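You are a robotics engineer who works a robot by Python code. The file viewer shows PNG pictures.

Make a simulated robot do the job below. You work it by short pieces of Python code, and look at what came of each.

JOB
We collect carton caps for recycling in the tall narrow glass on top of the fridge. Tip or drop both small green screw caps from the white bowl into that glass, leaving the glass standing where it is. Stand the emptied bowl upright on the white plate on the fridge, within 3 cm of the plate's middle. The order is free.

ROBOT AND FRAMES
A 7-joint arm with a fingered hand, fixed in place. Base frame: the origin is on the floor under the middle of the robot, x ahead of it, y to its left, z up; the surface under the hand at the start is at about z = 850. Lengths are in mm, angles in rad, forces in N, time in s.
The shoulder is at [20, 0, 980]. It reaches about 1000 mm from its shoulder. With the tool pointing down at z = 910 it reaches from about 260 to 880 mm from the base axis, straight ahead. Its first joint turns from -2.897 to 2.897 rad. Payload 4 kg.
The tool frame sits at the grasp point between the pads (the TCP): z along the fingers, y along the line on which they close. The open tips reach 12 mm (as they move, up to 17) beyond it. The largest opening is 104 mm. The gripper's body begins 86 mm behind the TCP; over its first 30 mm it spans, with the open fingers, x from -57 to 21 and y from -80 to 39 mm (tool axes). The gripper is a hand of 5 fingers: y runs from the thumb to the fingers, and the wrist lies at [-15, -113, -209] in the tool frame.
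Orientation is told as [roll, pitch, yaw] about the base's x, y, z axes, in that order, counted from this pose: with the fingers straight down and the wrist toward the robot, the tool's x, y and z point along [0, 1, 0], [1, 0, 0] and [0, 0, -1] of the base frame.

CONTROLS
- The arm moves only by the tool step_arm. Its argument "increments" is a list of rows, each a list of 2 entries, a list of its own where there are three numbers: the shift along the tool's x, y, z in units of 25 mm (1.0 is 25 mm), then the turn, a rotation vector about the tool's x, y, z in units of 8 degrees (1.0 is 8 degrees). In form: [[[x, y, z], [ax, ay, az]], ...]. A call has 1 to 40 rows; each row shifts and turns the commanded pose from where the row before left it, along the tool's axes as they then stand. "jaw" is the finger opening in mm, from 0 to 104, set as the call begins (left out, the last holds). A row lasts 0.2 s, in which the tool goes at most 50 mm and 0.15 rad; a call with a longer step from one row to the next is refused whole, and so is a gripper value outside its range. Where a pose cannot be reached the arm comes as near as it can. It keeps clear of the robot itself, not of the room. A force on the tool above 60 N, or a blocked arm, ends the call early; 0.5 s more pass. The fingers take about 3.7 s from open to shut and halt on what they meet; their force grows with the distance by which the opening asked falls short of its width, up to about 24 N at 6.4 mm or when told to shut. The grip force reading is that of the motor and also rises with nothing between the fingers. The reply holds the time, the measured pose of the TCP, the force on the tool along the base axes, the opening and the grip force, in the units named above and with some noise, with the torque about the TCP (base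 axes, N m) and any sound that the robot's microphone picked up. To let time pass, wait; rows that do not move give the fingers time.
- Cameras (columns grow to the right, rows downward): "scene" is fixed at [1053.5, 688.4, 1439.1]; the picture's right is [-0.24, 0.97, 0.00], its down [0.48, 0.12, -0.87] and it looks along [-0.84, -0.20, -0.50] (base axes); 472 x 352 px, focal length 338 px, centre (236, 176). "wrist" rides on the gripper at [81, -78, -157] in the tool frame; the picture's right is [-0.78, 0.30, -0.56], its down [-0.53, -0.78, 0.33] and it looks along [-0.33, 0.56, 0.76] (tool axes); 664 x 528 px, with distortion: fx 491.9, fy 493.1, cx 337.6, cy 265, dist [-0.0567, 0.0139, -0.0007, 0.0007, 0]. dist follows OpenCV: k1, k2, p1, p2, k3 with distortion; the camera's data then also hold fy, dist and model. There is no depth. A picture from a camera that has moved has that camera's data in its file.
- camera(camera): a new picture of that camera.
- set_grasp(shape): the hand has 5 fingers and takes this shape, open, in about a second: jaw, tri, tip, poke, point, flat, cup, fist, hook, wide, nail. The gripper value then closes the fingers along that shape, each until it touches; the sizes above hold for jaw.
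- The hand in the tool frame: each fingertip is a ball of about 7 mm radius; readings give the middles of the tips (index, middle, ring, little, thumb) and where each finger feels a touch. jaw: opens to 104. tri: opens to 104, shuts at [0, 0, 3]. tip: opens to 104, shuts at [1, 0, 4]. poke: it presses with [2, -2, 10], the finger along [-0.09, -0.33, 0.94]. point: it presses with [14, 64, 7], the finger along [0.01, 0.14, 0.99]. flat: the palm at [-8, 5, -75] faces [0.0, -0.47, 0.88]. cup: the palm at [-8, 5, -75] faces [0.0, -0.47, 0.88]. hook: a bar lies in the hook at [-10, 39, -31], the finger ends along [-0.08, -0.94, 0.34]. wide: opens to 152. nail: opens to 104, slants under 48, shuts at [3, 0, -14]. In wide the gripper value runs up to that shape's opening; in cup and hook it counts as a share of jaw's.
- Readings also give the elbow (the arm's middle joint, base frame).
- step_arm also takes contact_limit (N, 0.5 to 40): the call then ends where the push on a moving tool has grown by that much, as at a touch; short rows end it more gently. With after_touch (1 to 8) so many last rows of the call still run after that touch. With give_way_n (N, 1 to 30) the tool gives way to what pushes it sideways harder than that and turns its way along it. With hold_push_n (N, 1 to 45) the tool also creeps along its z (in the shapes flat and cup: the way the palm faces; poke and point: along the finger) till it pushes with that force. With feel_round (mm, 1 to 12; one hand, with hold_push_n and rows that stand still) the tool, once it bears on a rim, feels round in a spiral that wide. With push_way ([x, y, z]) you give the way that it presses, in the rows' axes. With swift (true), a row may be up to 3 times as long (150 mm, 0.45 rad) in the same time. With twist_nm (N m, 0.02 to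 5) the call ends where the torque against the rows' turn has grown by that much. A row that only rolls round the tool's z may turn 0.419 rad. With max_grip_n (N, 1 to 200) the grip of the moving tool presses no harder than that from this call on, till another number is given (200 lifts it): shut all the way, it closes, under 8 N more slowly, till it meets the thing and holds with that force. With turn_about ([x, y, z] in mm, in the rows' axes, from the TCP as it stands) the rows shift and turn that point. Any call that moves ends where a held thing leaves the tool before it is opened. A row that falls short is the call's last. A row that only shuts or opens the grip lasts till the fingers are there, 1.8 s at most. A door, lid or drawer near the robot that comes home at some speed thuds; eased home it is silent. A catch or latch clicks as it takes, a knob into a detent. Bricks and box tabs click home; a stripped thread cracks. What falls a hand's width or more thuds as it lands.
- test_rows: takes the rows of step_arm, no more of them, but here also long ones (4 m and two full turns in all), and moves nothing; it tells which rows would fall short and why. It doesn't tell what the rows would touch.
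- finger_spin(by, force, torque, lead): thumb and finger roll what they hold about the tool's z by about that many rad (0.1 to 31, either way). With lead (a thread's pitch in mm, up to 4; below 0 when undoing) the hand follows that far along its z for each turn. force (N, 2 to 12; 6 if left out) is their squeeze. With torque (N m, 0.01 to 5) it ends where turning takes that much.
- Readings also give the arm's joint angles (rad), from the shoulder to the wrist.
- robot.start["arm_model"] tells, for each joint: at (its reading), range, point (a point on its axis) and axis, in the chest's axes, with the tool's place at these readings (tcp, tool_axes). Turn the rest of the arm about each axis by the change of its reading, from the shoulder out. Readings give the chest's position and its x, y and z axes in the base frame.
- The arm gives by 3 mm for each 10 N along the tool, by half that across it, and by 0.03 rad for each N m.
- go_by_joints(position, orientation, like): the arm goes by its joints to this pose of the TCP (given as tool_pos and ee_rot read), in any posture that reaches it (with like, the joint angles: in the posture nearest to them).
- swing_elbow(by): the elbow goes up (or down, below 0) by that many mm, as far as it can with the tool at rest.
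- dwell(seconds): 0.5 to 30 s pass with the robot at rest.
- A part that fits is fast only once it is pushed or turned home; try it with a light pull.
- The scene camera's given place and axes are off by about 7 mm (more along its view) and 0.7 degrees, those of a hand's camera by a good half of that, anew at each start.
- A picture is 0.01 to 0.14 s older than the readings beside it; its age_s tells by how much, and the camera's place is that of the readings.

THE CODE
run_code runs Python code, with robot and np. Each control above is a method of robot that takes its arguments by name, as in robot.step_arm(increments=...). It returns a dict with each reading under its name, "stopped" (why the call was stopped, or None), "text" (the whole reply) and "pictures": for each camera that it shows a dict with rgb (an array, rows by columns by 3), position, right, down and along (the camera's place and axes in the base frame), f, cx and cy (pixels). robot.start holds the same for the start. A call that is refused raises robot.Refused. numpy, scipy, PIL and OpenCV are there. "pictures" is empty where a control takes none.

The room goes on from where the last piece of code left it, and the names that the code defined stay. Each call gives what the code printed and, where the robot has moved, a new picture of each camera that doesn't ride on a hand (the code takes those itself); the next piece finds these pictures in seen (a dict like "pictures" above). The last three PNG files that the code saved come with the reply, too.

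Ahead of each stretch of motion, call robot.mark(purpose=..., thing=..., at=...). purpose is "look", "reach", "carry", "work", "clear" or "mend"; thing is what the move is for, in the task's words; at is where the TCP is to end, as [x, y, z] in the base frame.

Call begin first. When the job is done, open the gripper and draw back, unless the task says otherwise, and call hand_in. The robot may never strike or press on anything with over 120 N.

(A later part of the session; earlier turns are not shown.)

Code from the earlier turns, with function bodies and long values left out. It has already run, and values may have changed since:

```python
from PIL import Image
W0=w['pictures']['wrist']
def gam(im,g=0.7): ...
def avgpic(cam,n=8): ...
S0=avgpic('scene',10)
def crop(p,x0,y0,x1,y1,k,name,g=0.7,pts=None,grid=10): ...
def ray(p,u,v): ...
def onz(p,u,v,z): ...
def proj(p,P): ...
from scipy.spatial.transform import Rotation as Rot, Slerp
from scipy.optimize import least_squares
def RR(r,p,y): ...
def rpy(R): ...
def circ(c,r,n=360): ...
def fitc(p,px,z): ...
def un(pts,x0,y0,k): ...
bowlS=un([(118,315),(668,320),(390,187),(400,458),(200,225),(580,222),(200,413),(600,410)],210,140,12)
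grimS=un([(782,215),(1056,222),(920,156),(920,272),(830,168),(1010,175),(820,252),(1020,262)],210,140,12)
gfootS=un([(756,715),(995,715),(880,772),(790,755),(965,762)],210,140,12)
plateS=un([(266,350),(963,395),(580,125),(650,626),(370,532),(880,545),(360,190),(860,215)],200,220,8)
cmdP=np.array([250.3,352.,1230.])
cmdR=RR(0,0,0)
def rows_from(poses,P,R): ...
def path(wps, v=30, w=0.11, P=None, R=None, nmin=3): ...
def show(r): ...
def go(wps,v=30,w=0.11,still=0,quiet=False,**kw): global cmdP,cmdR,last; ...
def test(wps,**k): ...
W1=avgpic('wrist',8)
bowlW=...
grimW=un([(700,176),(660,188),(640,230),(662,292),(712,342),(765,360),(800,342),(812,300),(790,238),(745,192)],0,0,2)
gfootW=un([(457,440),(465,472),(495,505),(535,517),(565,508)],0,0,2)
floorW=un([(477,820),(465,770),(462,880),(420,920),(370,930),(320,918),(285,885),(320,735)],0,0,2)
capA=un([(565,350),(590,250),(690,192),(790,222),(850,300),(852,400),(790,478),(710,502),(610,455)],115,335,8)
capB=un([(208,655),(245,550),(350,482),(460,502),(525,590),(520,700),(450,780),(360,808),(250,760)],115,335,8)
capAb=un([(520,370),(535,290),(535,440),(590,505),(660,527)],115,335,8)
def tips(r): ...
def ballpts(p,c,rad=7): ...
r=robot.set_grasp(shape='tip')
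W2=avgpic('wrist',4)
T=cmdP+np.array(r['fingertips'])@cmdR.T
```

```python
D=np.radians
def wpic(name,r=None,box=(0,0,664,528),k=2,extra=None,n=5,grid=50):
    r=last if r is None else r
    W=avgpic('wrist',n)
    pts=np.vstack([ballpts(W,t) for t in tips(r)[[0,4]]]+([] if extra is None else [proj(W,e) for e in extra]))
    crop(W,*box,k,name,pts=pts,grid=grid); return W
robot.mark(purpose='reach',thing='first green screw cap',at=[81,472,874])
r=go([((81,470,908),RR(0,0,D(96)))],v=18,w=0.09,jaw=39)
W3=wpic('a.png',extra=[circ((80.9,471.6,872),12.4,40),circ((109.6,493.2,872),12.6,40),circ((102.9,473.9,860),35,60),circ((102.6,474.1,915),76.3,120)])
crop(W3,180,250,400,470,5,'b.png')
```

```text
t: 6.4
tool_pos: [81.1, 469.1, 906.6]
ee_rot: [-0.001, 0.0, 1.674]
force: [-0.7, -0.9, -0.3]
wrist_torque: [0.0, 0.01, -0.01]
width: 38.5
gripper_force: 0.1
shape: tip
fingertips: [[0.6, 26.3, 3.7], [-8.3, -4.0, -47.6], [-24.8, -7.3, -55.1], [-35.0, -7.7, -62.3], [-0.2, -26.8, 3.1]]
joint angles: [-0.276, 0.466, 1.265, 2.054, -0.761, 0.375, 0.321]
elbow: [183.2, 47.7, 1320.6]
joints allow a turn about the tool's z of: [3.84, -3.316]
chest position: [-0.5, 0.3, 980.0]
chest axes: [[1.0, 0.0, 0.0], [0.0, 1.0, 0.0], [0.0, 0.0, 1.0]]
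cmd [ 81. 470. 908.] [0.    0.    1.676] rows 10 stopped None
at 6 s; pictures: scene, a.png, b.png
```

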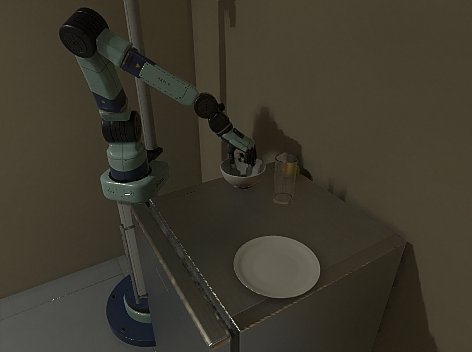

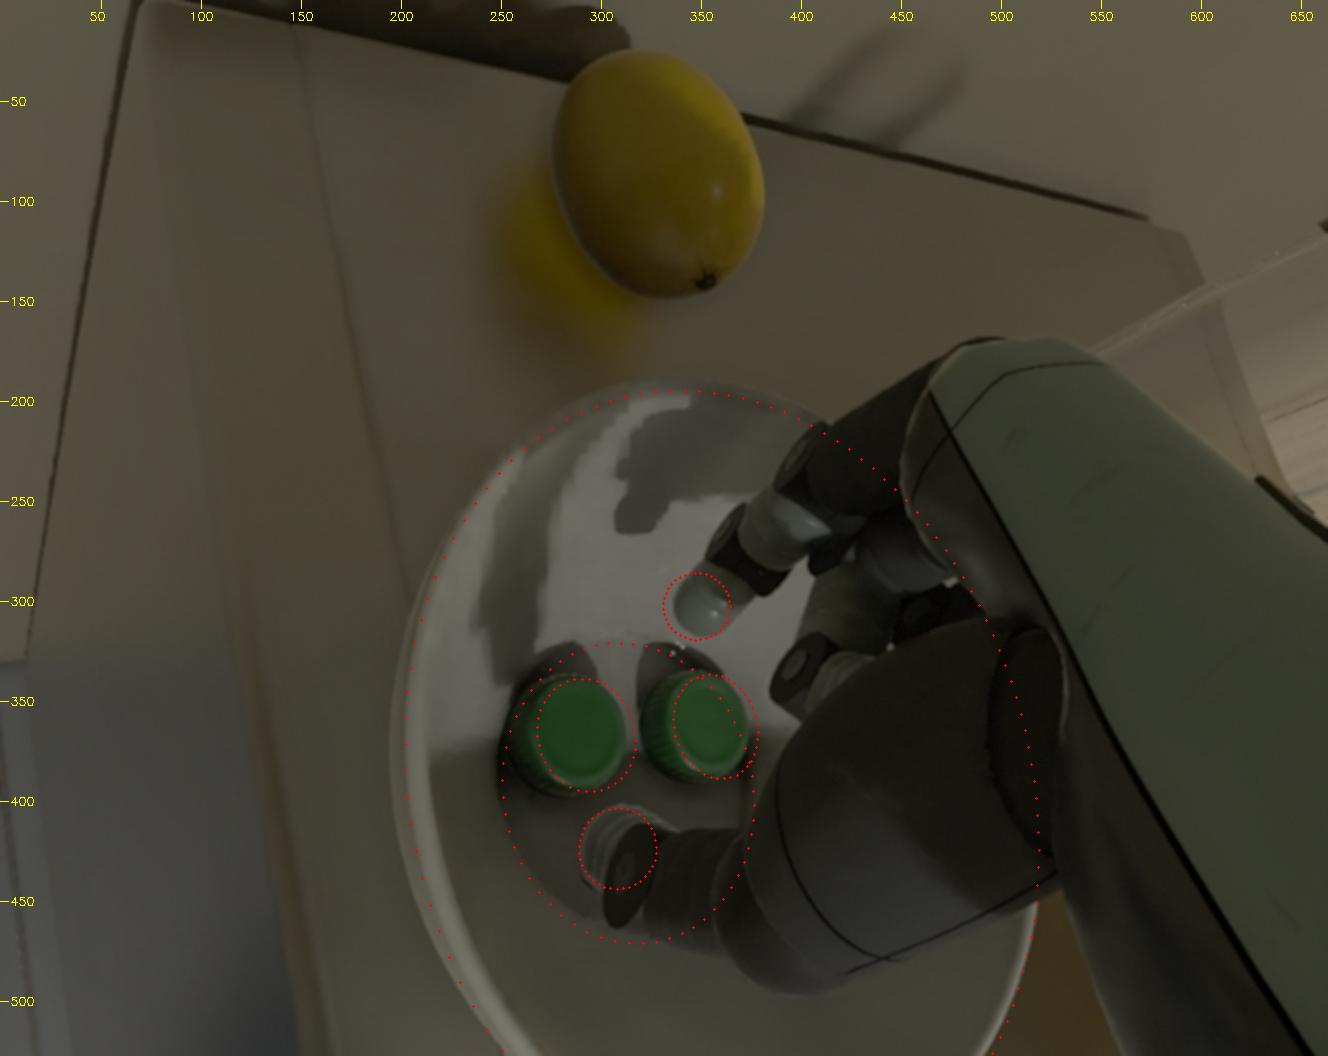

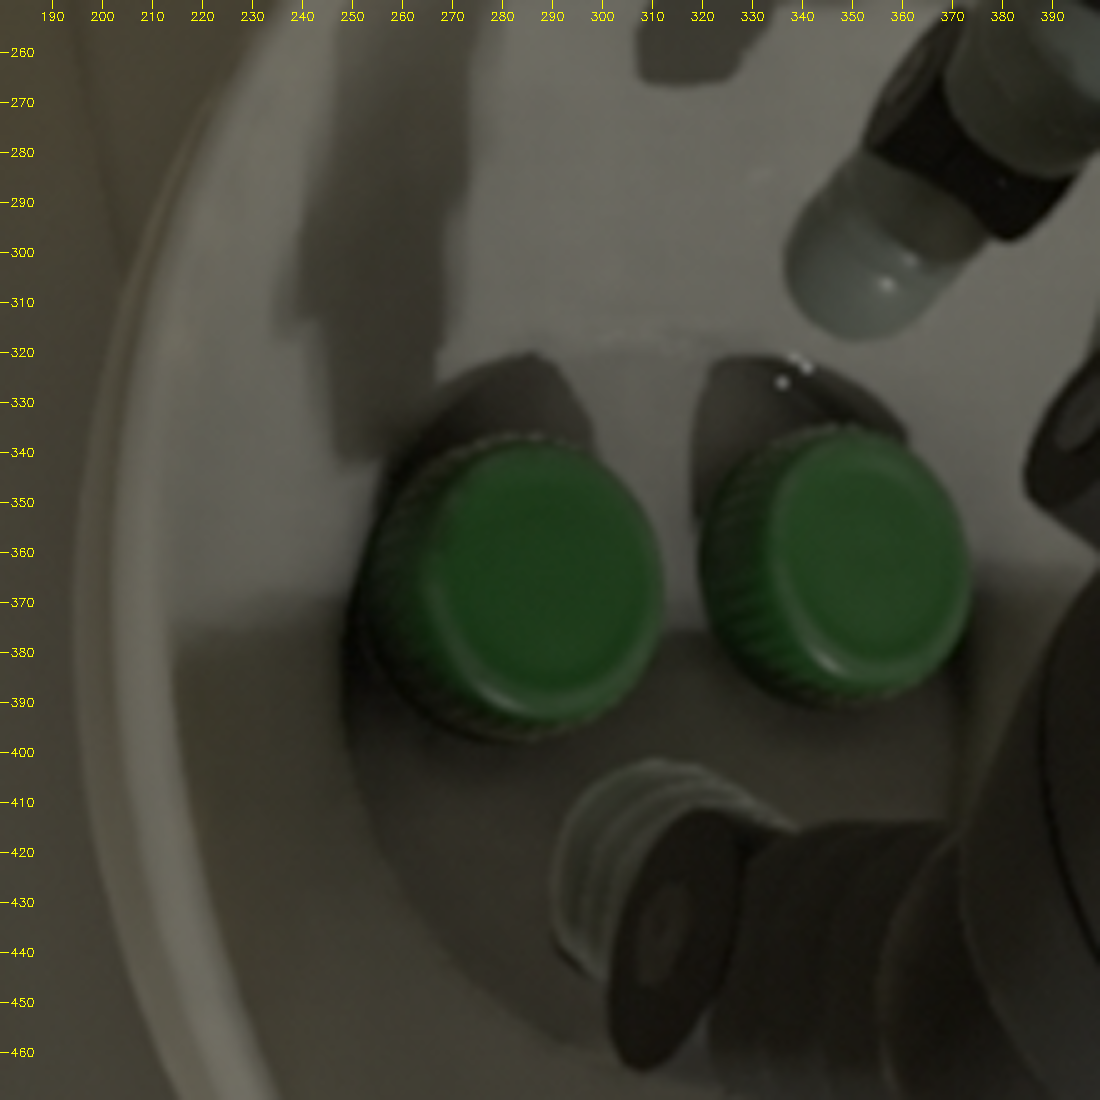

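```python
def corr(p,c):
    q=dict(p); M=np.stack([p['right'],p['down'],p['along']],1)
    q['position']=p['position']+M@c[:3]; M2=M@Rot.from_rotvec(c[3:]).as_matrix()
    q['right'],q['down'],q['along']=M2.T; return q
capB3=un([(422,580),(450,480),(535,438),(615,470),(660,550),(660,640),(615,705),(550,724),(470,692)],180,250,5)
capA3=un([(768,550),(790,465),(850,428),(920,460),(965,530),(968,610),(935,672),(880,690),(810,655)],180,250,5)
capB3b=un([(360,600),(375,665),(420,715),(480,740),(372,520)],180,250,5)
capA3b=un([(697,570),(712,640),(760,692),(820,710),(715,495)],180,250,5)
floor3=un([(340,680),(352,780),(400,900),(480,995),(560,1045),(640,343),(470,378),(365,530),(972,690)],180,250,5)
bowl3=un([(405,740),(418,850),(470,980),(515,1045),(432,600),(520,445),(670,380),(780,403),(1037,920),(1005,1025)],0,0,2)
ri=dict(tool_pos=[100.4,477.6,1039.1],ee_rot=[0,0.0035,1.044],fingertips=robot.start['fingertips'])
T1=tips(ri);T3=tips(last)
ptobs=[(W1,T1[0],(363.5,235.5)),(W1,T1[1],(391,256)),(W1,T1[2],(423,272)),(W3,T3[0],(351.5,302.5)),(W3,T3[4],(311,423))]
def cres(p,px,c,r):
    P=np.array([onz(p,u,v,c[2]) for u,v in px]); d=np.linalg.norm(P-p['position'],axis=1)
    return (np.linalg.norm(P[:,:2]-np.array(c[:2]),axis=1)-r)/d*p['f']
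names='Ax Ay Bx By zc rc rcb zf rf bx by bz br gx gy gz gr gfr zt px py pz pr'.split()
x0=np.r_[np.zeros(12),[109.6,493.2,81,471.6,872,12.5,14,860,35,102,474,918,75,172,621,1000,32.5,30,852,467,639,872,100]]
def res(x):
    cw,cs=x[:6],x[6:12]; g=dict(zip(names,x[12:])); G=type('G',(),g)
    w0,w1,w3,s=corr(W0,cw),corr(W1,cw),corr(W3,cw),corr(S0,cs)
    o=[cw[:3]/2.5,cw[3:]/0.005,cs[:3]/5,cs[3:]/0.008]
    for p,P,uv in ptobs: o.append((proj(corr(p,cw),P)[0]-uv)/2.5)
    for p,px,c,r in [(w1,capA,(G.Ax,G.Ay,G.zc),G.rc),(w3,capA3,(G.Ax,G.Ay,G.zc),G.rc),(w1,capB,(G.Bx,G.By,G.zc),G.rc),(w3,capB3,(G.Bx,G.By,G.zc),G.rc),
       (w1,capAb,(G.Ax,G.Ay,G.zf),G.rcb),(w3,capA3b,(G.Ax,G.Ay,G.zf),G.rcb),(w3,capB3b,(G.Bx,G.By,G.zf),G.rcb),
       (w1,floorW,(G.bx,G.by,G.zf),G.rf),(w3,floor3,(G.bx,G.by,G.zf),G.rf),(w1,bowlW,(G.bx,G.by,G.bz),G.br),(w3,bowl3,(G.bx,G.by,G.bz),G.br),(s,bowlS,(G.bx,G.by,G.bz),G.br),
       (w1,grimW,(G.gx,G.gy,G.gz),G.gr),(s,grimS,(G.gx,G.gy,G.gz),G.gr),(w1,gfootW,(G.gx,G.gy,G.zt),G.gfr),(s,gfootS,(G.gx,G.gy,G.zt),G.gfr),
       (s,plateS,(G.px,G.py,G.pz),G.pr),(w0,un([(0,55),(90,92),(150,147),(187,235),(160,320),(90,366),(10,381)],0,0,2),(G.px,G.py,G.pz),G.pr)]:
        o.append(cres(p,px,c,r)/(0.7 if p is s else 2.))
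    return np.concatenate(o)
sol=least_squares(res,x0,x_scale=np.r_[1,1,1,.003,.003,.003,1,1,1,.003,.003,.003,np.ones(len(names))])
cw,cs=sol.x[:6],sol.x[6:12]
print(cw.round(4),cs.round(4),dict(zip(names,sol.x[12:].round(1).tolist())),np.sqrt((sol.fun**2).mean()))
```

```text
[-1.1085e+00 -3.9070e-01 -9.1060e-01 -2.6000e-03 -5.4000e-03  4.0000e-04] [ 1.2334 -2.7291 -1.2146 -0.0032 -0.0042 -0.0043] {'Ax': 107.4, 'Ay': 492.9, 'Bx': 78.3, 'By': 471.2, 'zc': 867.5, 'rc': 12.7, 'rcb': 14.0, 'zf': 858.0, 'rf': 35.2, 'bx': 99.2, 'by': 473.9, 'bz': 916.3, 'br': 75.7, 'gx': 169.6, 'gy': 619.4, 'gz': 999.8, 'gr': 32.4, 'gfr': 31.1, 'zt': 856.0, 'px': 464.6, 'py': 640.2, 'pz': 870.7, 'pr': 99.8} 0.5073837536553729
at 6 s; pictures: none, as the robot has not moved
```

```python
robot.mark(purpose='reach',thing='first green screw cap',at=[78.6,471.5,868])
Rb=RR(0,0,D(96))
r=go([((78.6,471.7,888),Rb),((78.6,471.7,868.5),Rb)],v=5,contact_limit=2.5)
def wpic(name,box=(0,0,664,528),k=2,extra=None,n=5,grid=50,g=0.6):
    W=corr(avgpic('wrist',n),cw)
    pts=None if extra is None else np.vstack([proj(W,e) for e in extra])
    crop(W,*box,k,name,pts=pts,grid=grid,g=g); return W
W4=wpic('a.png',(230,250,450,470),5,extra=[circ((78.3,471.2,867.5),12.7,40),circ((78.3,471.2,858),14,40)],grid=10)
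print(tips(r)[[0,4]])
```

```text
t: 8.8
tool_pos: [79.8, 472.7, 874.7]
ee_rot: [-0.003, 0.0, 1.674]
force: [0.2, -0.2, -0.2]
wrist_torque: [0.02, 0.01, 0.01]
width: 39.7
gripper_force: 0.0
shape: tip
fingertips: [[-0.6, 27.0, 4.6], [-8.3, -4.0, -47.6], [-24.8, -7.3, -55.1], [-35.0, -7.7, -62.3], [-0.2, -26.8, 3.1]]
joint angles: [-0.426, 0.469, 1.086, 2.077, -0.841, 0.279, 0.403]
elbow: [179.5, 69.0, 1316.4]
joints allow a turn about the tool's z of: [3.84, -3.491]
chest position: [-0.5, 0.3, 980.0]
chest axes: [[1.0, 0.0, 0.0], [0.0, 1.0, 0.0], [0.0, 0.0, 1.0]]
stopped in row 10: the force on the tool changed by as much as was asked; the commanded pose now lies on the row's line, as far along as the tool got
cmd [ 79.8 472.7 874.7] [-0.003  0.     1.674] rows 10 stopped stopped in row 10: the force on the tool changed by as much as was asked; the commanded pose now lies on the row's line, as far along as the tool got
[[ 77.62897609 499.61957285 870.1018207 ]
 [ 82.76913665 446.06415885 871.60061395]]
at 9 s; pictures: scene, a.png
```

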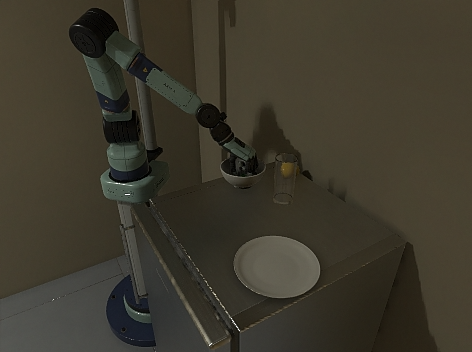

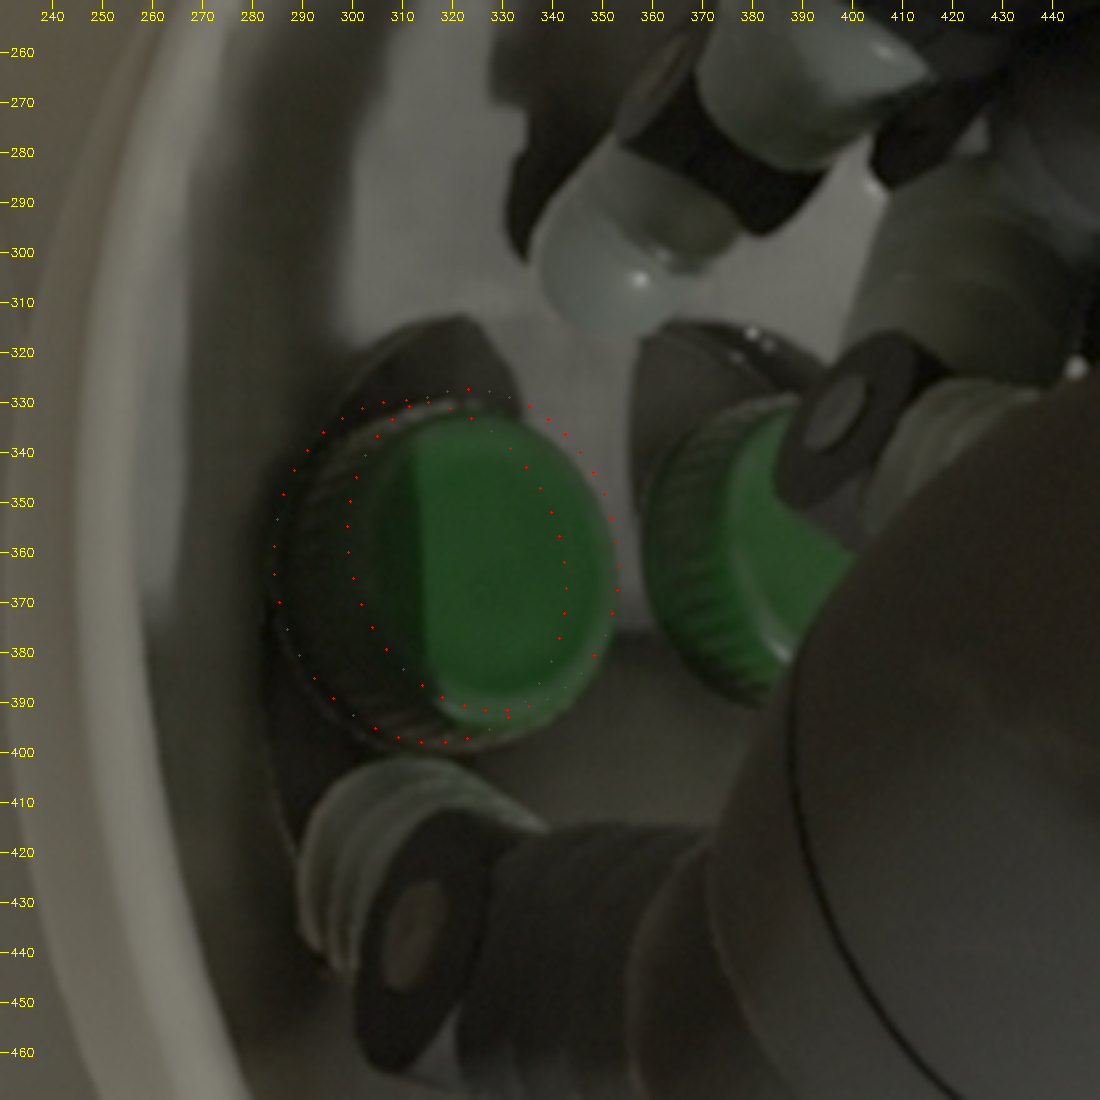

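```python
W4=wpic('a.png',(180,130,600,528),3,extra=[circ((99.2,473.9,858),35.2,80),circ((99.2,473.9,916.3),75.7,160)],grid=20,n=10)
S1=avgpic('scene',8); crop(S1,205,120,305,205,12,'b.png',pts=proj(corr(S1,cs),circ((99.2,473.9,916.3),75.7,60)))
capB4=un([(345,550),(365,470),(410,425),(480,410),(560,450),(610,540),(610,630),(565,705),(500,728),(410,700),(360,630)],230,250,5)
capB4b=un([(272,570),(290,655),(345,725),(410,752)],230,250,5)
for z in (866,869,872,875): print(z,fitc(W4,capB4,z)[0],fitc(corr(W3,cw),capB3,z)[0],fitc(corr(W1,cw),capB,z)[0])
print(W4['position'],corr(W3,cw)['position'])
```

```text
866 [ 79.4 470.5  12.7] [ 78.8 471.7  12.8] [ 79.2 471.4  12.6]
869 [ 78.1 468.9  12.5] [ 77.7 470.4  12.6] [ 78.4 471.3  12.5]
872 [ 76.7 467.4  12.3] [ 76.6 469.   12.4] [ 77.6 471.1  12.4]
875 [ 75.4 465.9  12.1] [ 75.5 467.7  12.2] [ 76.8 470.9  12.3]
[   5.69012282  386.12662201 1030.40279905] [   6.8898867   382.92694262 1062.80349004]
at 9 s; pictures: a.png, b.png
```

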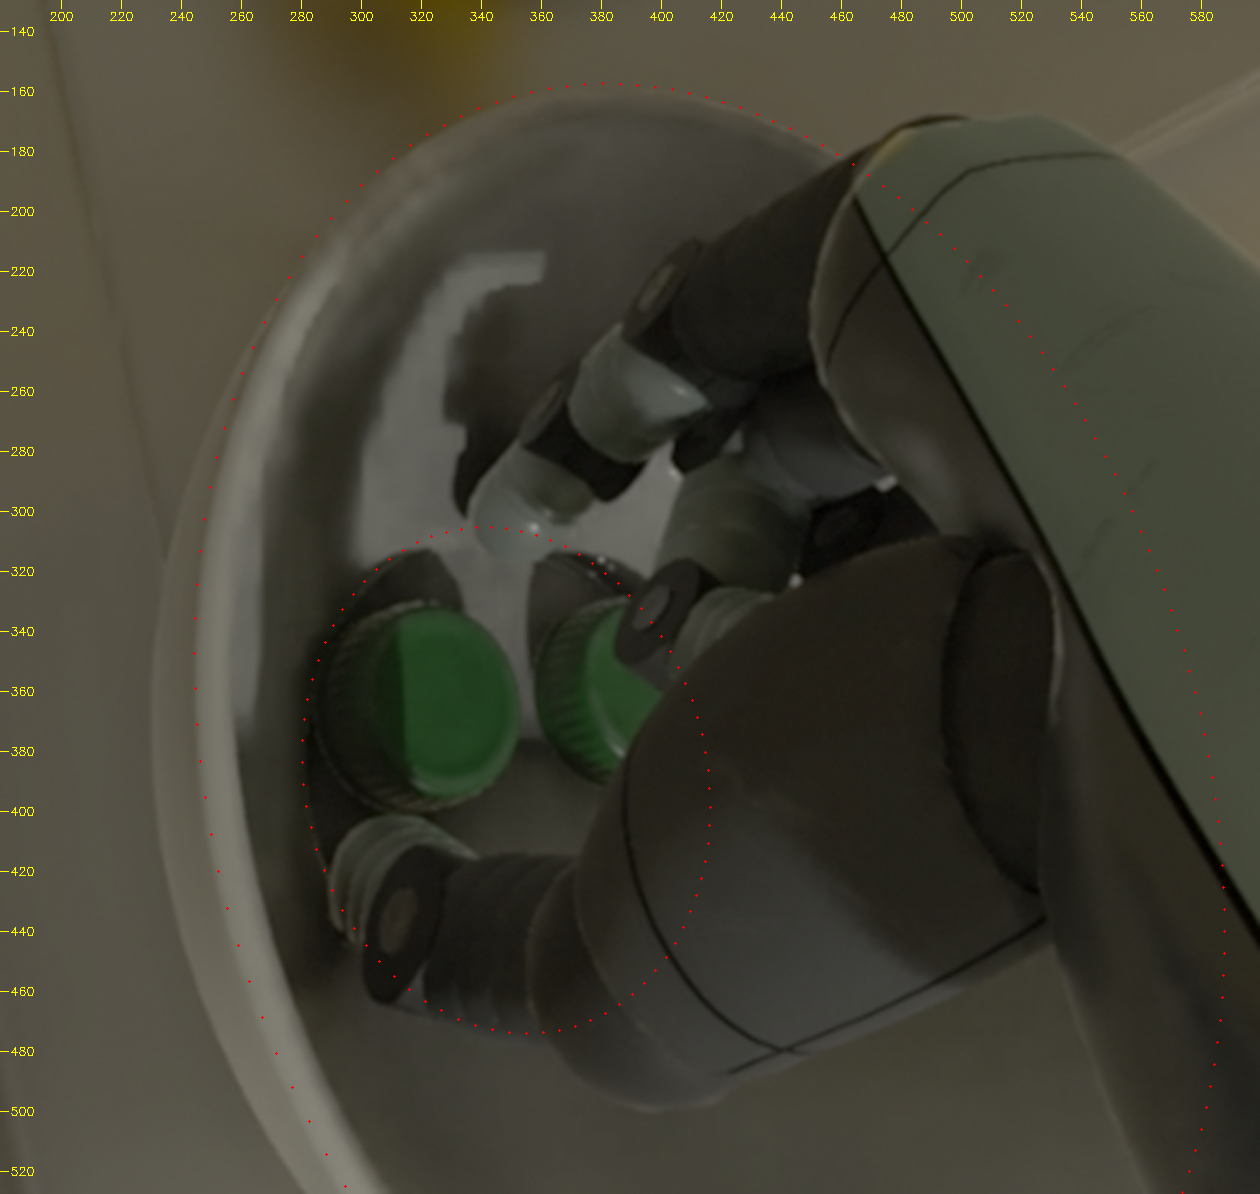

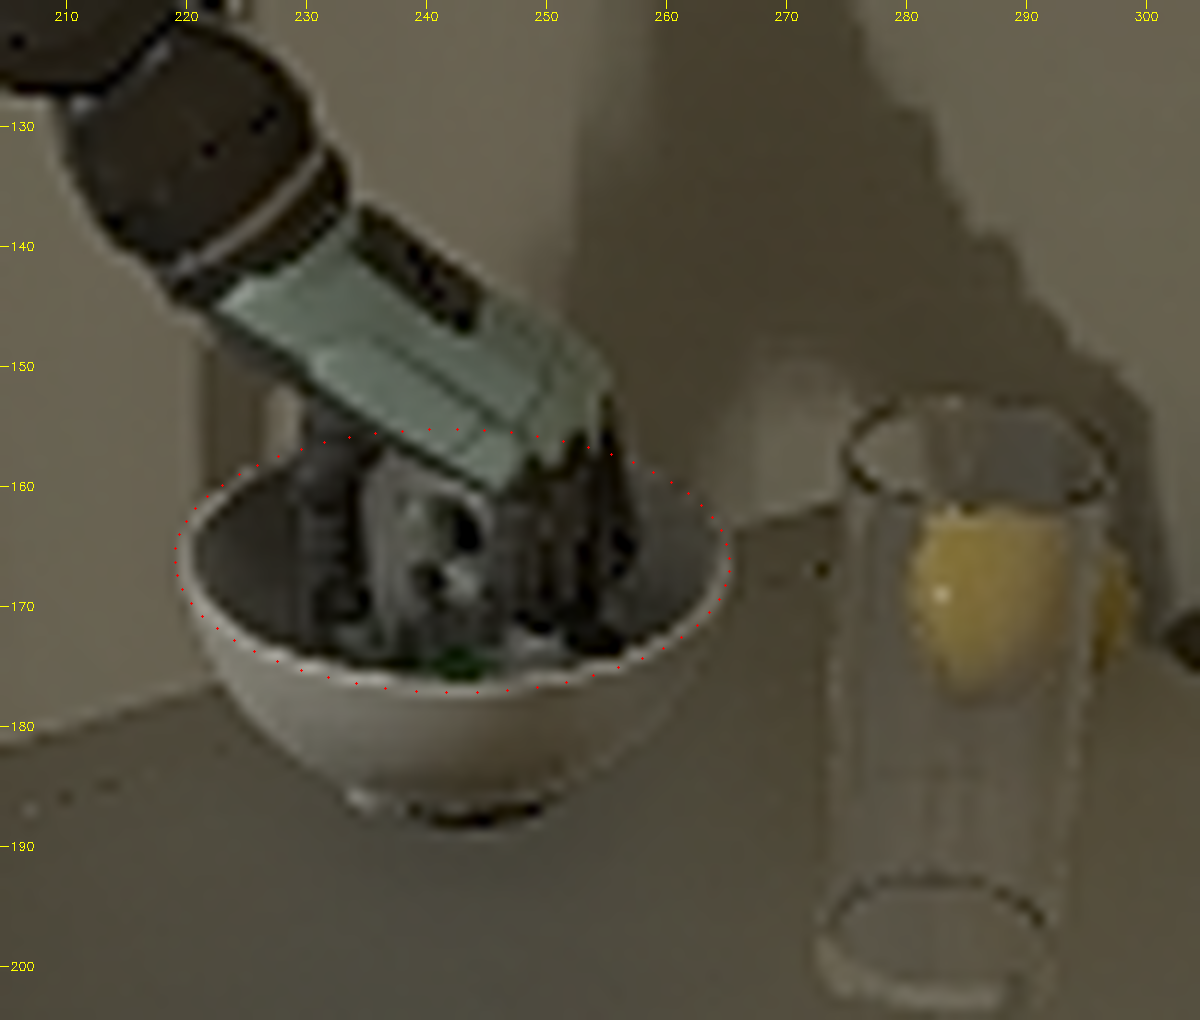

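```python
r=go([((78.9,470.3,873),Rb),((78.9,470.3,867.5),Rb)],v=2.5,contact_limit=4,jaw=34)
W5=wpic('a.png',(230,250,450,470),5,extra=[circ((78.8,470.3,867),12.7,40)],grid=10)
print(tips(r)[[0,4]])
```

```text
t: 9.9
tool_pos: [77.2, 471.4, 877.0]
ee_rot: [-0.003, 0.0, 1.674]
force: [0.4, 1.3, 0.7]
wrist_torque: [0.0, 0.0, 0.01]
width: 35.8
gripper_force: 0.1
shape: tip
fingertips: [[0.1, 25.5, 3.8], [-8.0, -4.1, -46.9], [-24.8, -7.3, -55.1], [-35.0, -7.7, -62.3], [-0.4, -28.1, 2.9]]
touch: [-, -, -, -, [3.4, -32.2, 11.9]]
joint angles: [-0.417, 0.464, 1.096, 2.079, -0.833, 0.283, 0.4]
elbow: [174.3, 67.9, 1319.8]
joints allow a turn about the tool's z of: [3.84, -3.491]
chest position: [-0.5, 0.3, 980.0]
chest axes: [[1.0, 0.0, 0.0], [0.0, 1.0, 0.0], [0.0, 0.0, 1.0]]
stopped in row 3: the force on the tool changed by as much as was asked; the commanded pose now lies on the row's line, as far along as the tool got
cmd [ 77.2 471.4 877. ] [-0.003  0.     1.674] rows 6 stopped stopped in row 3: the force on the tool changed by as much as was asked; the commanded pose now lies on the row's line, as far along as the tool got
[[ 74.48484739 496.75519269 873.1997171 ]
 [ 80.50140153 443.49161807 874.10121305]]
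at 10 s; pictures: scene, a.png
```

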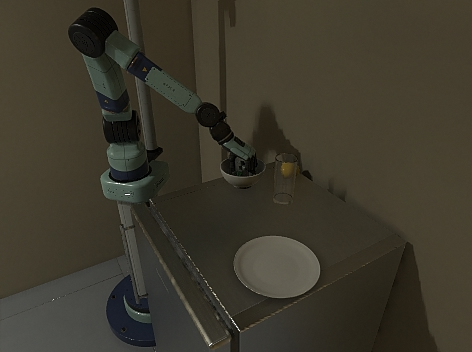

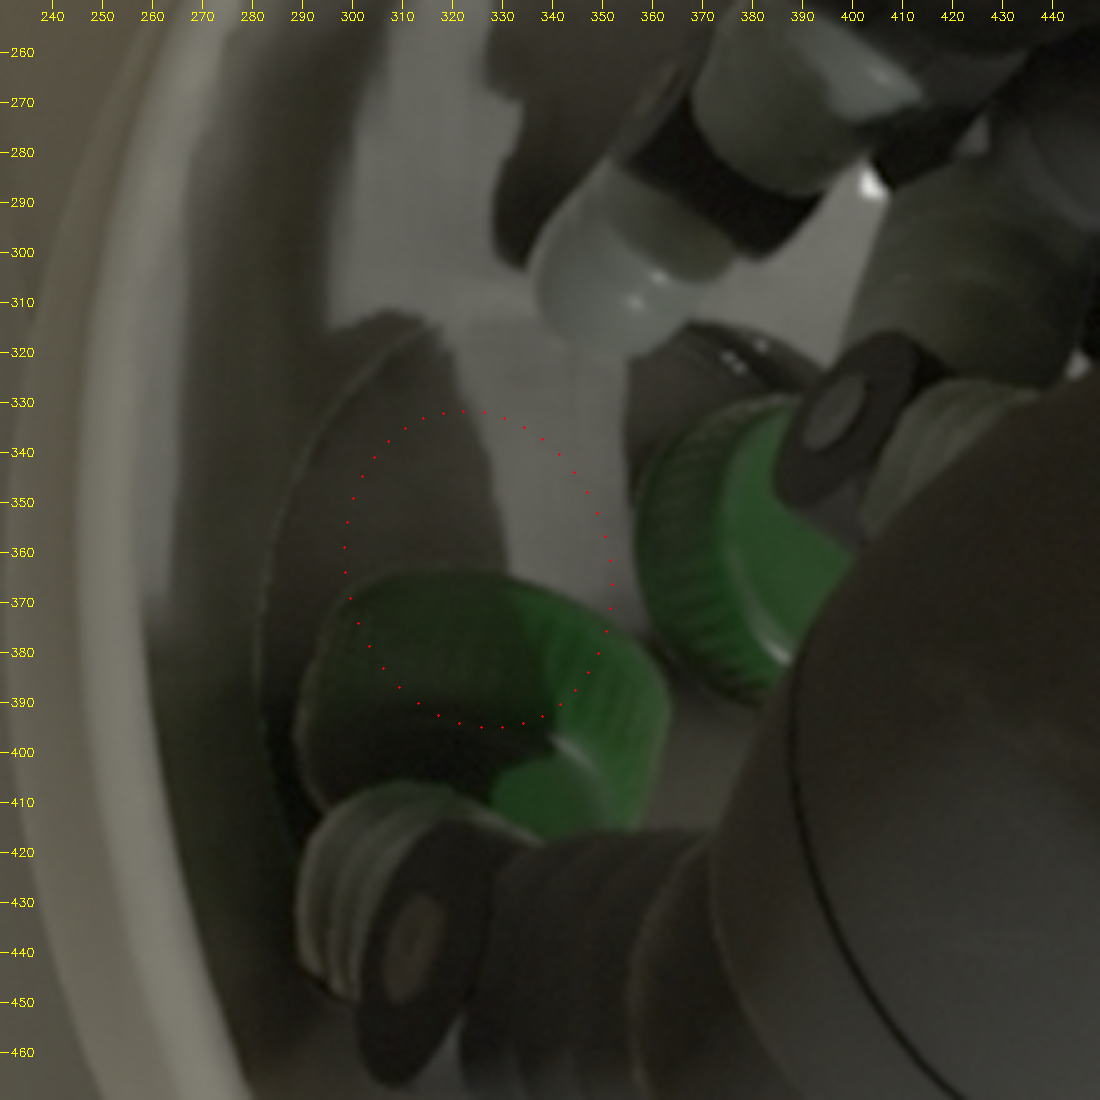

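```python
W5=wpic('a.png',(265,330,400,480),8,grid=10,n=14,g=0.5)
im=W5['rgb'][330:480,265:400]; im=np.clip(im/np.percentile(im,80)*200,0,255)
Image.fromarray(gam(im,0.6)).resize((135*8,150*8),Image.BICUBIC).save('a.png')
crop(W5,180,130,600,528,3,'b.png',g=0.6,pts=np.vstack([proj(W5,e) for e in [circ((99.2,473.9,858),35.2,80),circ((99.2,473.9,916.3),75.7,160),circ((107.4,492.9,867.5),12.7,30)]]),grid=20)
S1=avgpic('scene',8); crop(S1,205,120,305,205,12,'c.png',pts=proj(corr(S1,cs),circ((99.2,473.9,916.3),75.7,60)))
print(W5['position'],W4['position'])
```

```text
[   4.28888531  385.42916822 1033.20339156] [   5.69012282  386.12662201 1030.40279905]
at 10 s; pictures: a.png, b.png, c.png
```

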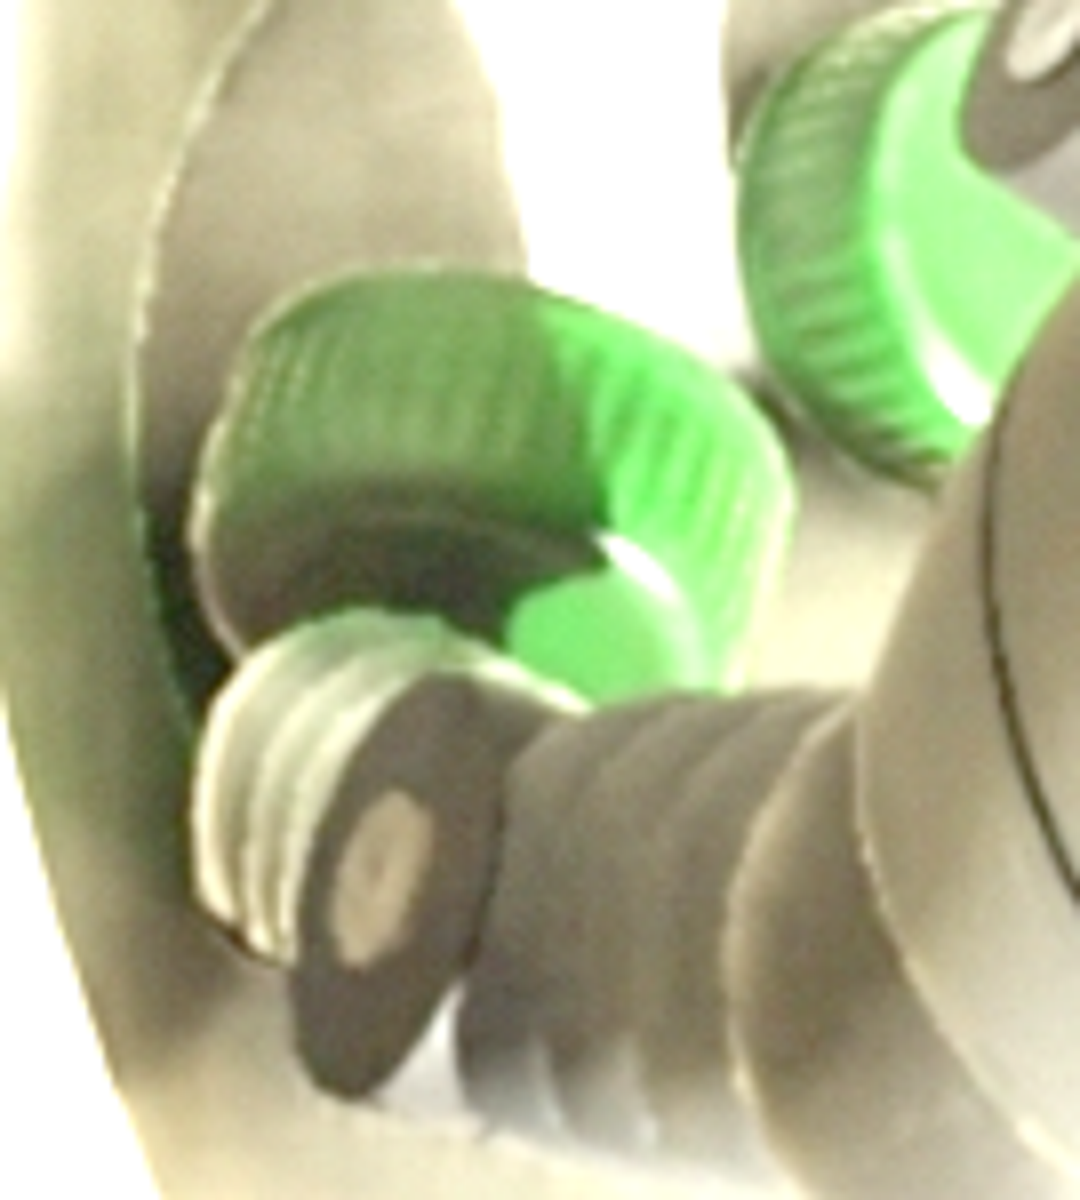

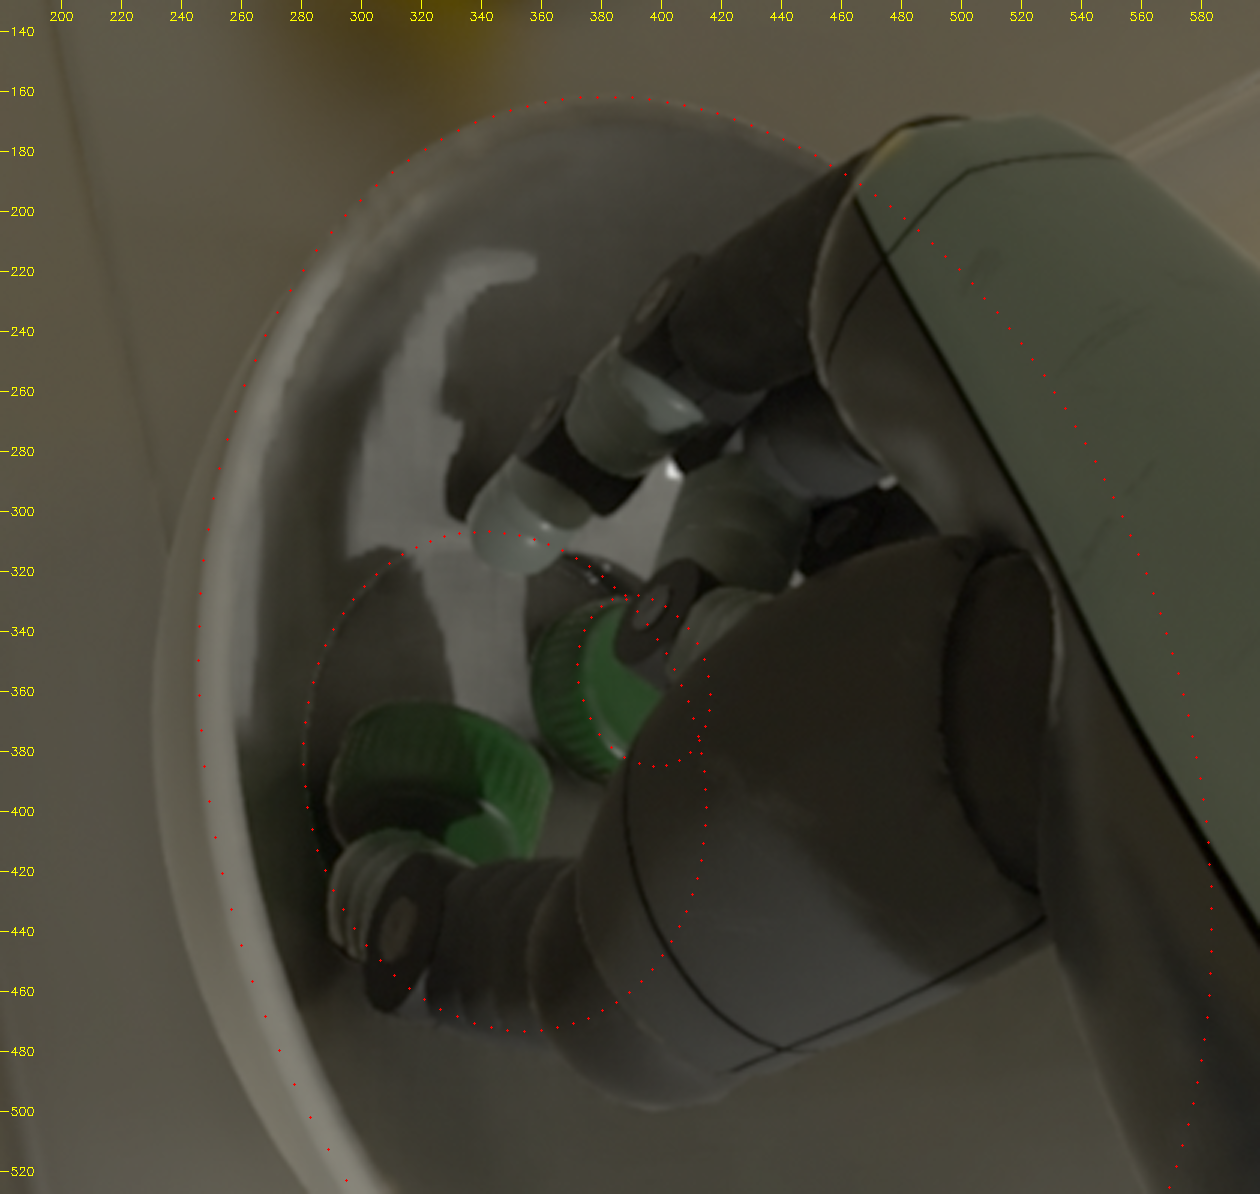

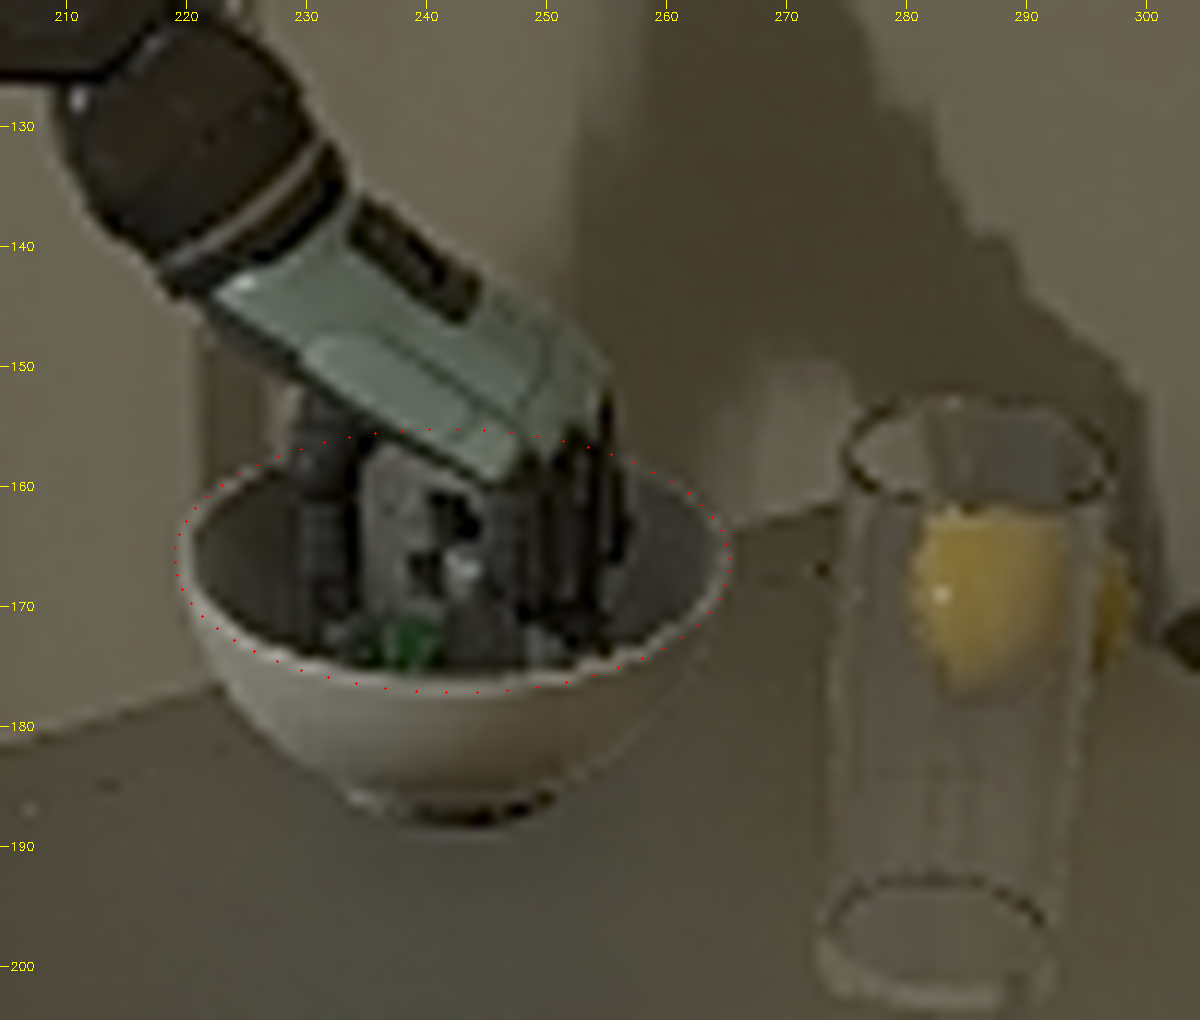

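```python
def circ3(c,a,r,n=180):
    a=a/np.linalg.norm(a); u=np.cross(a,[0.3,0.1,1.]); u/=np.linalg.norm(u); v=np.cross(a,u)
    t=np.linspace(0,2*np.pi,n); return c+r*(np.outer(np.cos(t),u)+np.outer(np.sin(t),v))
def dpoly(px,Q):
    out=[]
    for p in np.array(px):
        A=Q[:-1];B=Q[1:]-A; t=np.clip(((p-A)*B).sum(1)/(B*B).sum(1),0,1)
        out.append(np.linalg.norm(A+t[:,None]*B-p,axis=1).min())
    return np.array(out)
pb=un([(250,340),(320,280),(430,265),(540,290),(650,340),(740,405),(793,490)],265,330,8)
pt=un([(225,590),(290,535),(400,513),(520,525),(620,555),(680,620),(697,690)],265,330,8)
def ax(az,el): return np.array([np.cos(az)*np.cos(el),np.sin(az)*np.cos(el),np.sin(el)])
def f(x):
    a=ax(x[3],x[4]); c=x[:3]; h=x[5]
    return np.r_[dpoly(pb,proj(W5,circ3(c-a*h/2,a,14))),dpoly(pt,proj(W5,circ3(c+a*h/2,a,x[6]))),(x[6]-11.7)/0.5,(h-12.5)/2]
s=least_squares(f,[80,460,872,D(-100),0,13,11.7]); x=s.x
print(x[:3],np.degrees(x[3:5]),x[5:],s.fun.round(1))
Rm=RR(*last['ee_rot']); print('tool',Rm.T@(x[:3]-last['tool_pos']),Rm.T@ax(*x[3:5]))
a=ax(*x[3:5]);C=np.vstack([circ3(x[:3]-a*x[5]/2,a,14,40),circ3(x[:3]+a*x[5]/2,a,x[6],40)])
crop(W5,265,330,400,480,8,'a.png',g=.5,pts=proj(W5,C)); crop(S1,215,150,270,195,20,'c.png',pts=proj(corr(S1,cs),C))
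```

```text
[ 82.43195355 455.04860855 871.82748389] [-85.8687434   17.45925173] [11.04645223 11.33919117] [ 0.4  1.7  1.3  0.5  1.6  1.1  1.1  0.2  0.8  0.7  0.1  1.5  0.3  0.6
 -0.7 -0.7]
tool [ -3.50405252 -16.80338821   5.18305157] [ 0.0287619  -0.95346929 -0.30011508]
at 10 s; pictures: a.png, c.png
```

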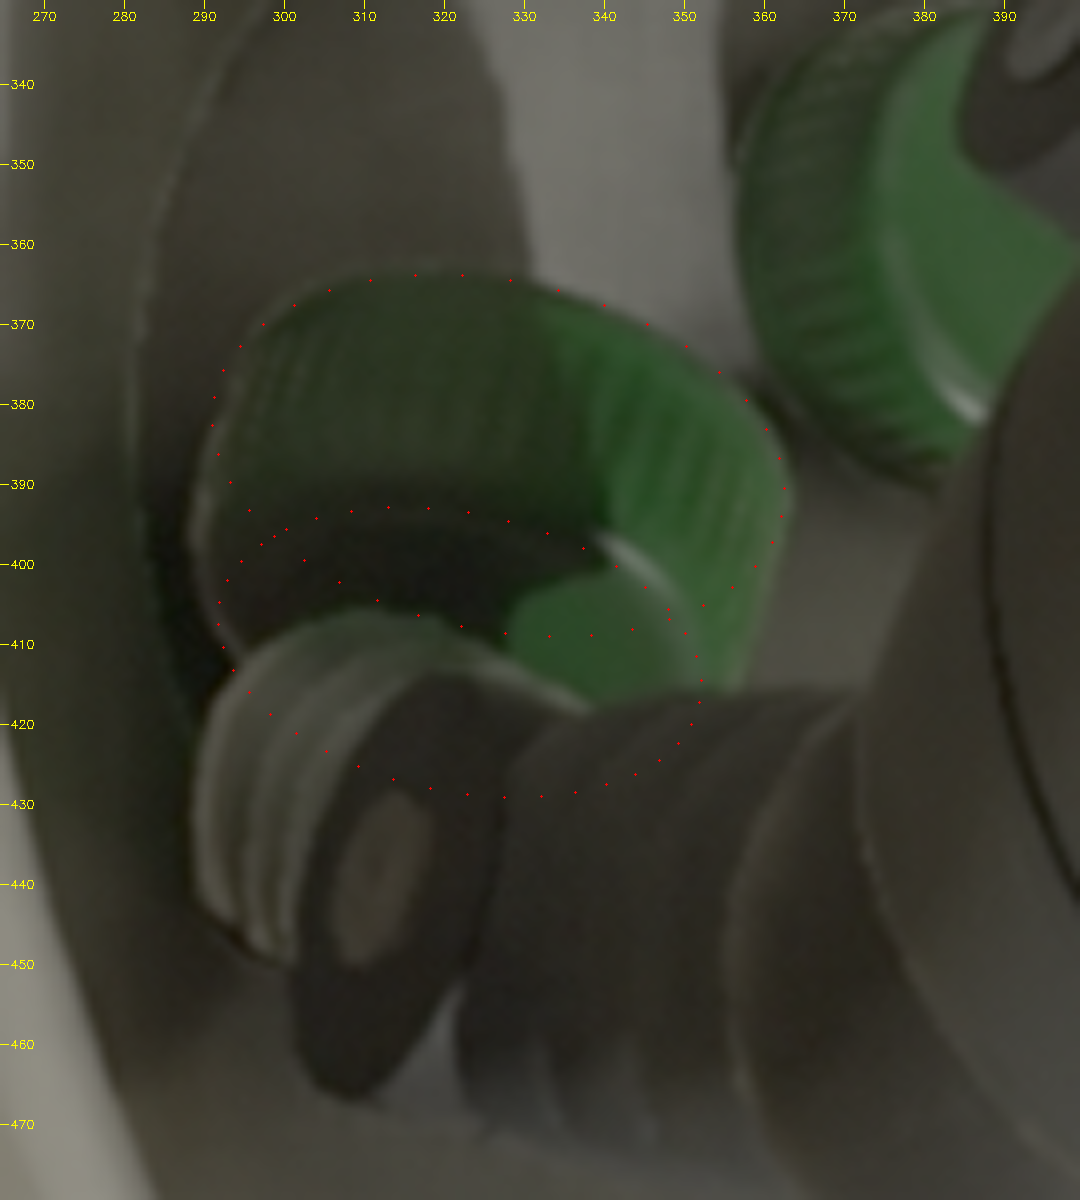

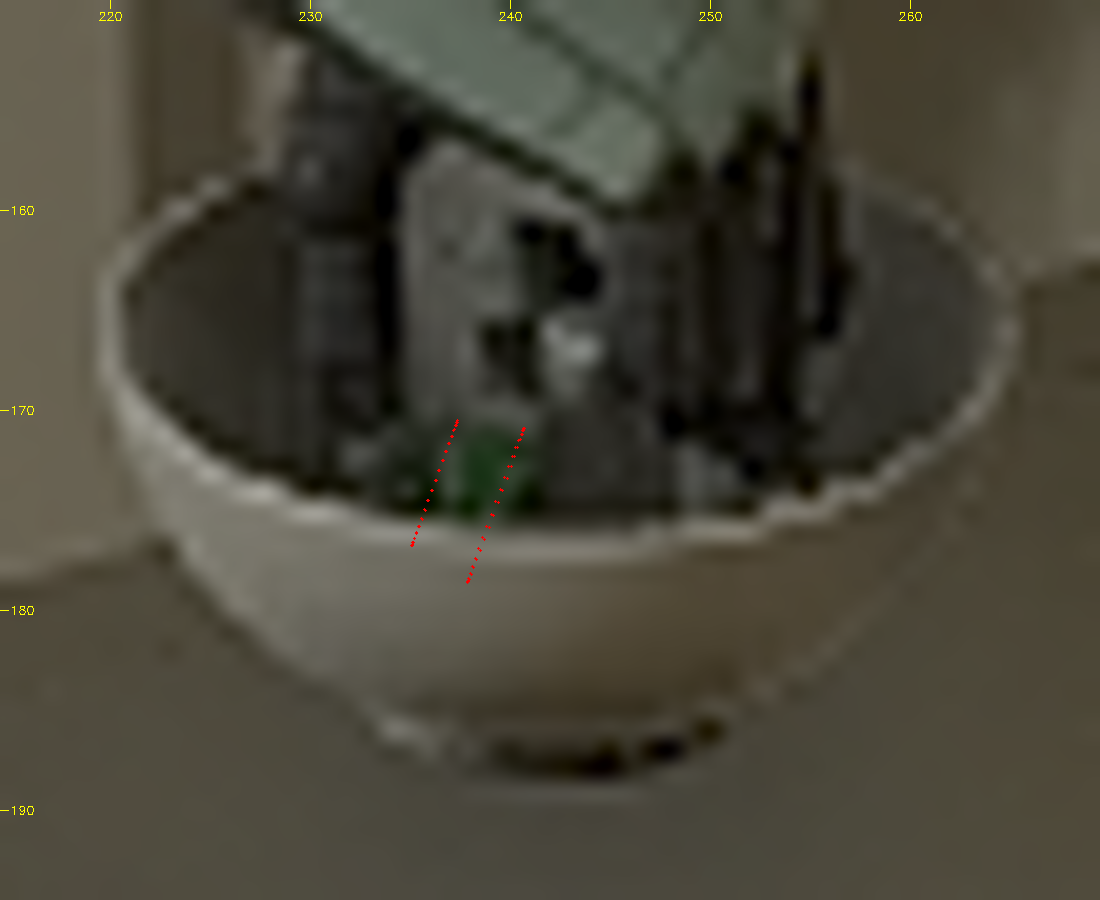

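```python
def lin(d,n,still=0,quiet=False,**kw):
    global cmdP,cmdR,last
    d=np.array(d,float)
    rows=[[list(cmdR.T@d/n/25.),[0,0,0]]]*n+[[[0,0,0],[0,0,0]]]*still
    last=r=robot.step_arm(increments=rows,**kw)
    if r['stopped'] or 'hold_push_n' in kw: cmdP=np.array(r['tool_pos'])
    else: cmdP=cmdP+d
    if not quiet: show(r)
    print('cmd',cmdP.round(1)); return r
cmdR=Rb
robot.mark(purpose='mend',thing='first green screw cap, now on its edge',at=[82.5,457,878])
r=lin((4.6,-8.8,1.3),3,still=1,jaw=22)
W6=wpic('a.png',(230,250,450,470),5,grid=10,g=.5,n=8)
print(tips(r)[[0,4]])
```

```text
t: 11.1
tool_pos: [84.1, 461.1, 876.6]
ee_rot: [-0.003, 0.0, 1.674]
force: [-1.1, 0.6, -0.5]
wrist_torque: [-0.01, 0.01, -0.01]
width: 20.7
gripper_force: 0.0
shape: tip
fingertips: [[0.4, 17.7, 2.9], [-7.7, -1.8, -46.9], [-24.9, -6.9, -55.9], [-35.0, -7.7, -62.3], [0.3, -19.3, 2.7]]
joint angles: [-0.361, 0.457, 1.131, 2.103, -0.82, 0.274, 0.372]
elbow: [178.1, 58.9, 1320.8]
joints allow a turn about the tool's z of: [3.84, -3.491]
chest position: [-0.5, 0.3, 980.0]
chest axes: [[1.0, 0.0, 0.0], [0.0, 1.0, 0.0], [0.0, 0.0, 1.0]]
cmd [ 81.8 462.6 878.3]
[[ 81.88731976 478.66551054 873.69881305]
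 [ 85.79795141 441.87261937 873.89911215]]
at 11 s; pictures: scene, a.png
```

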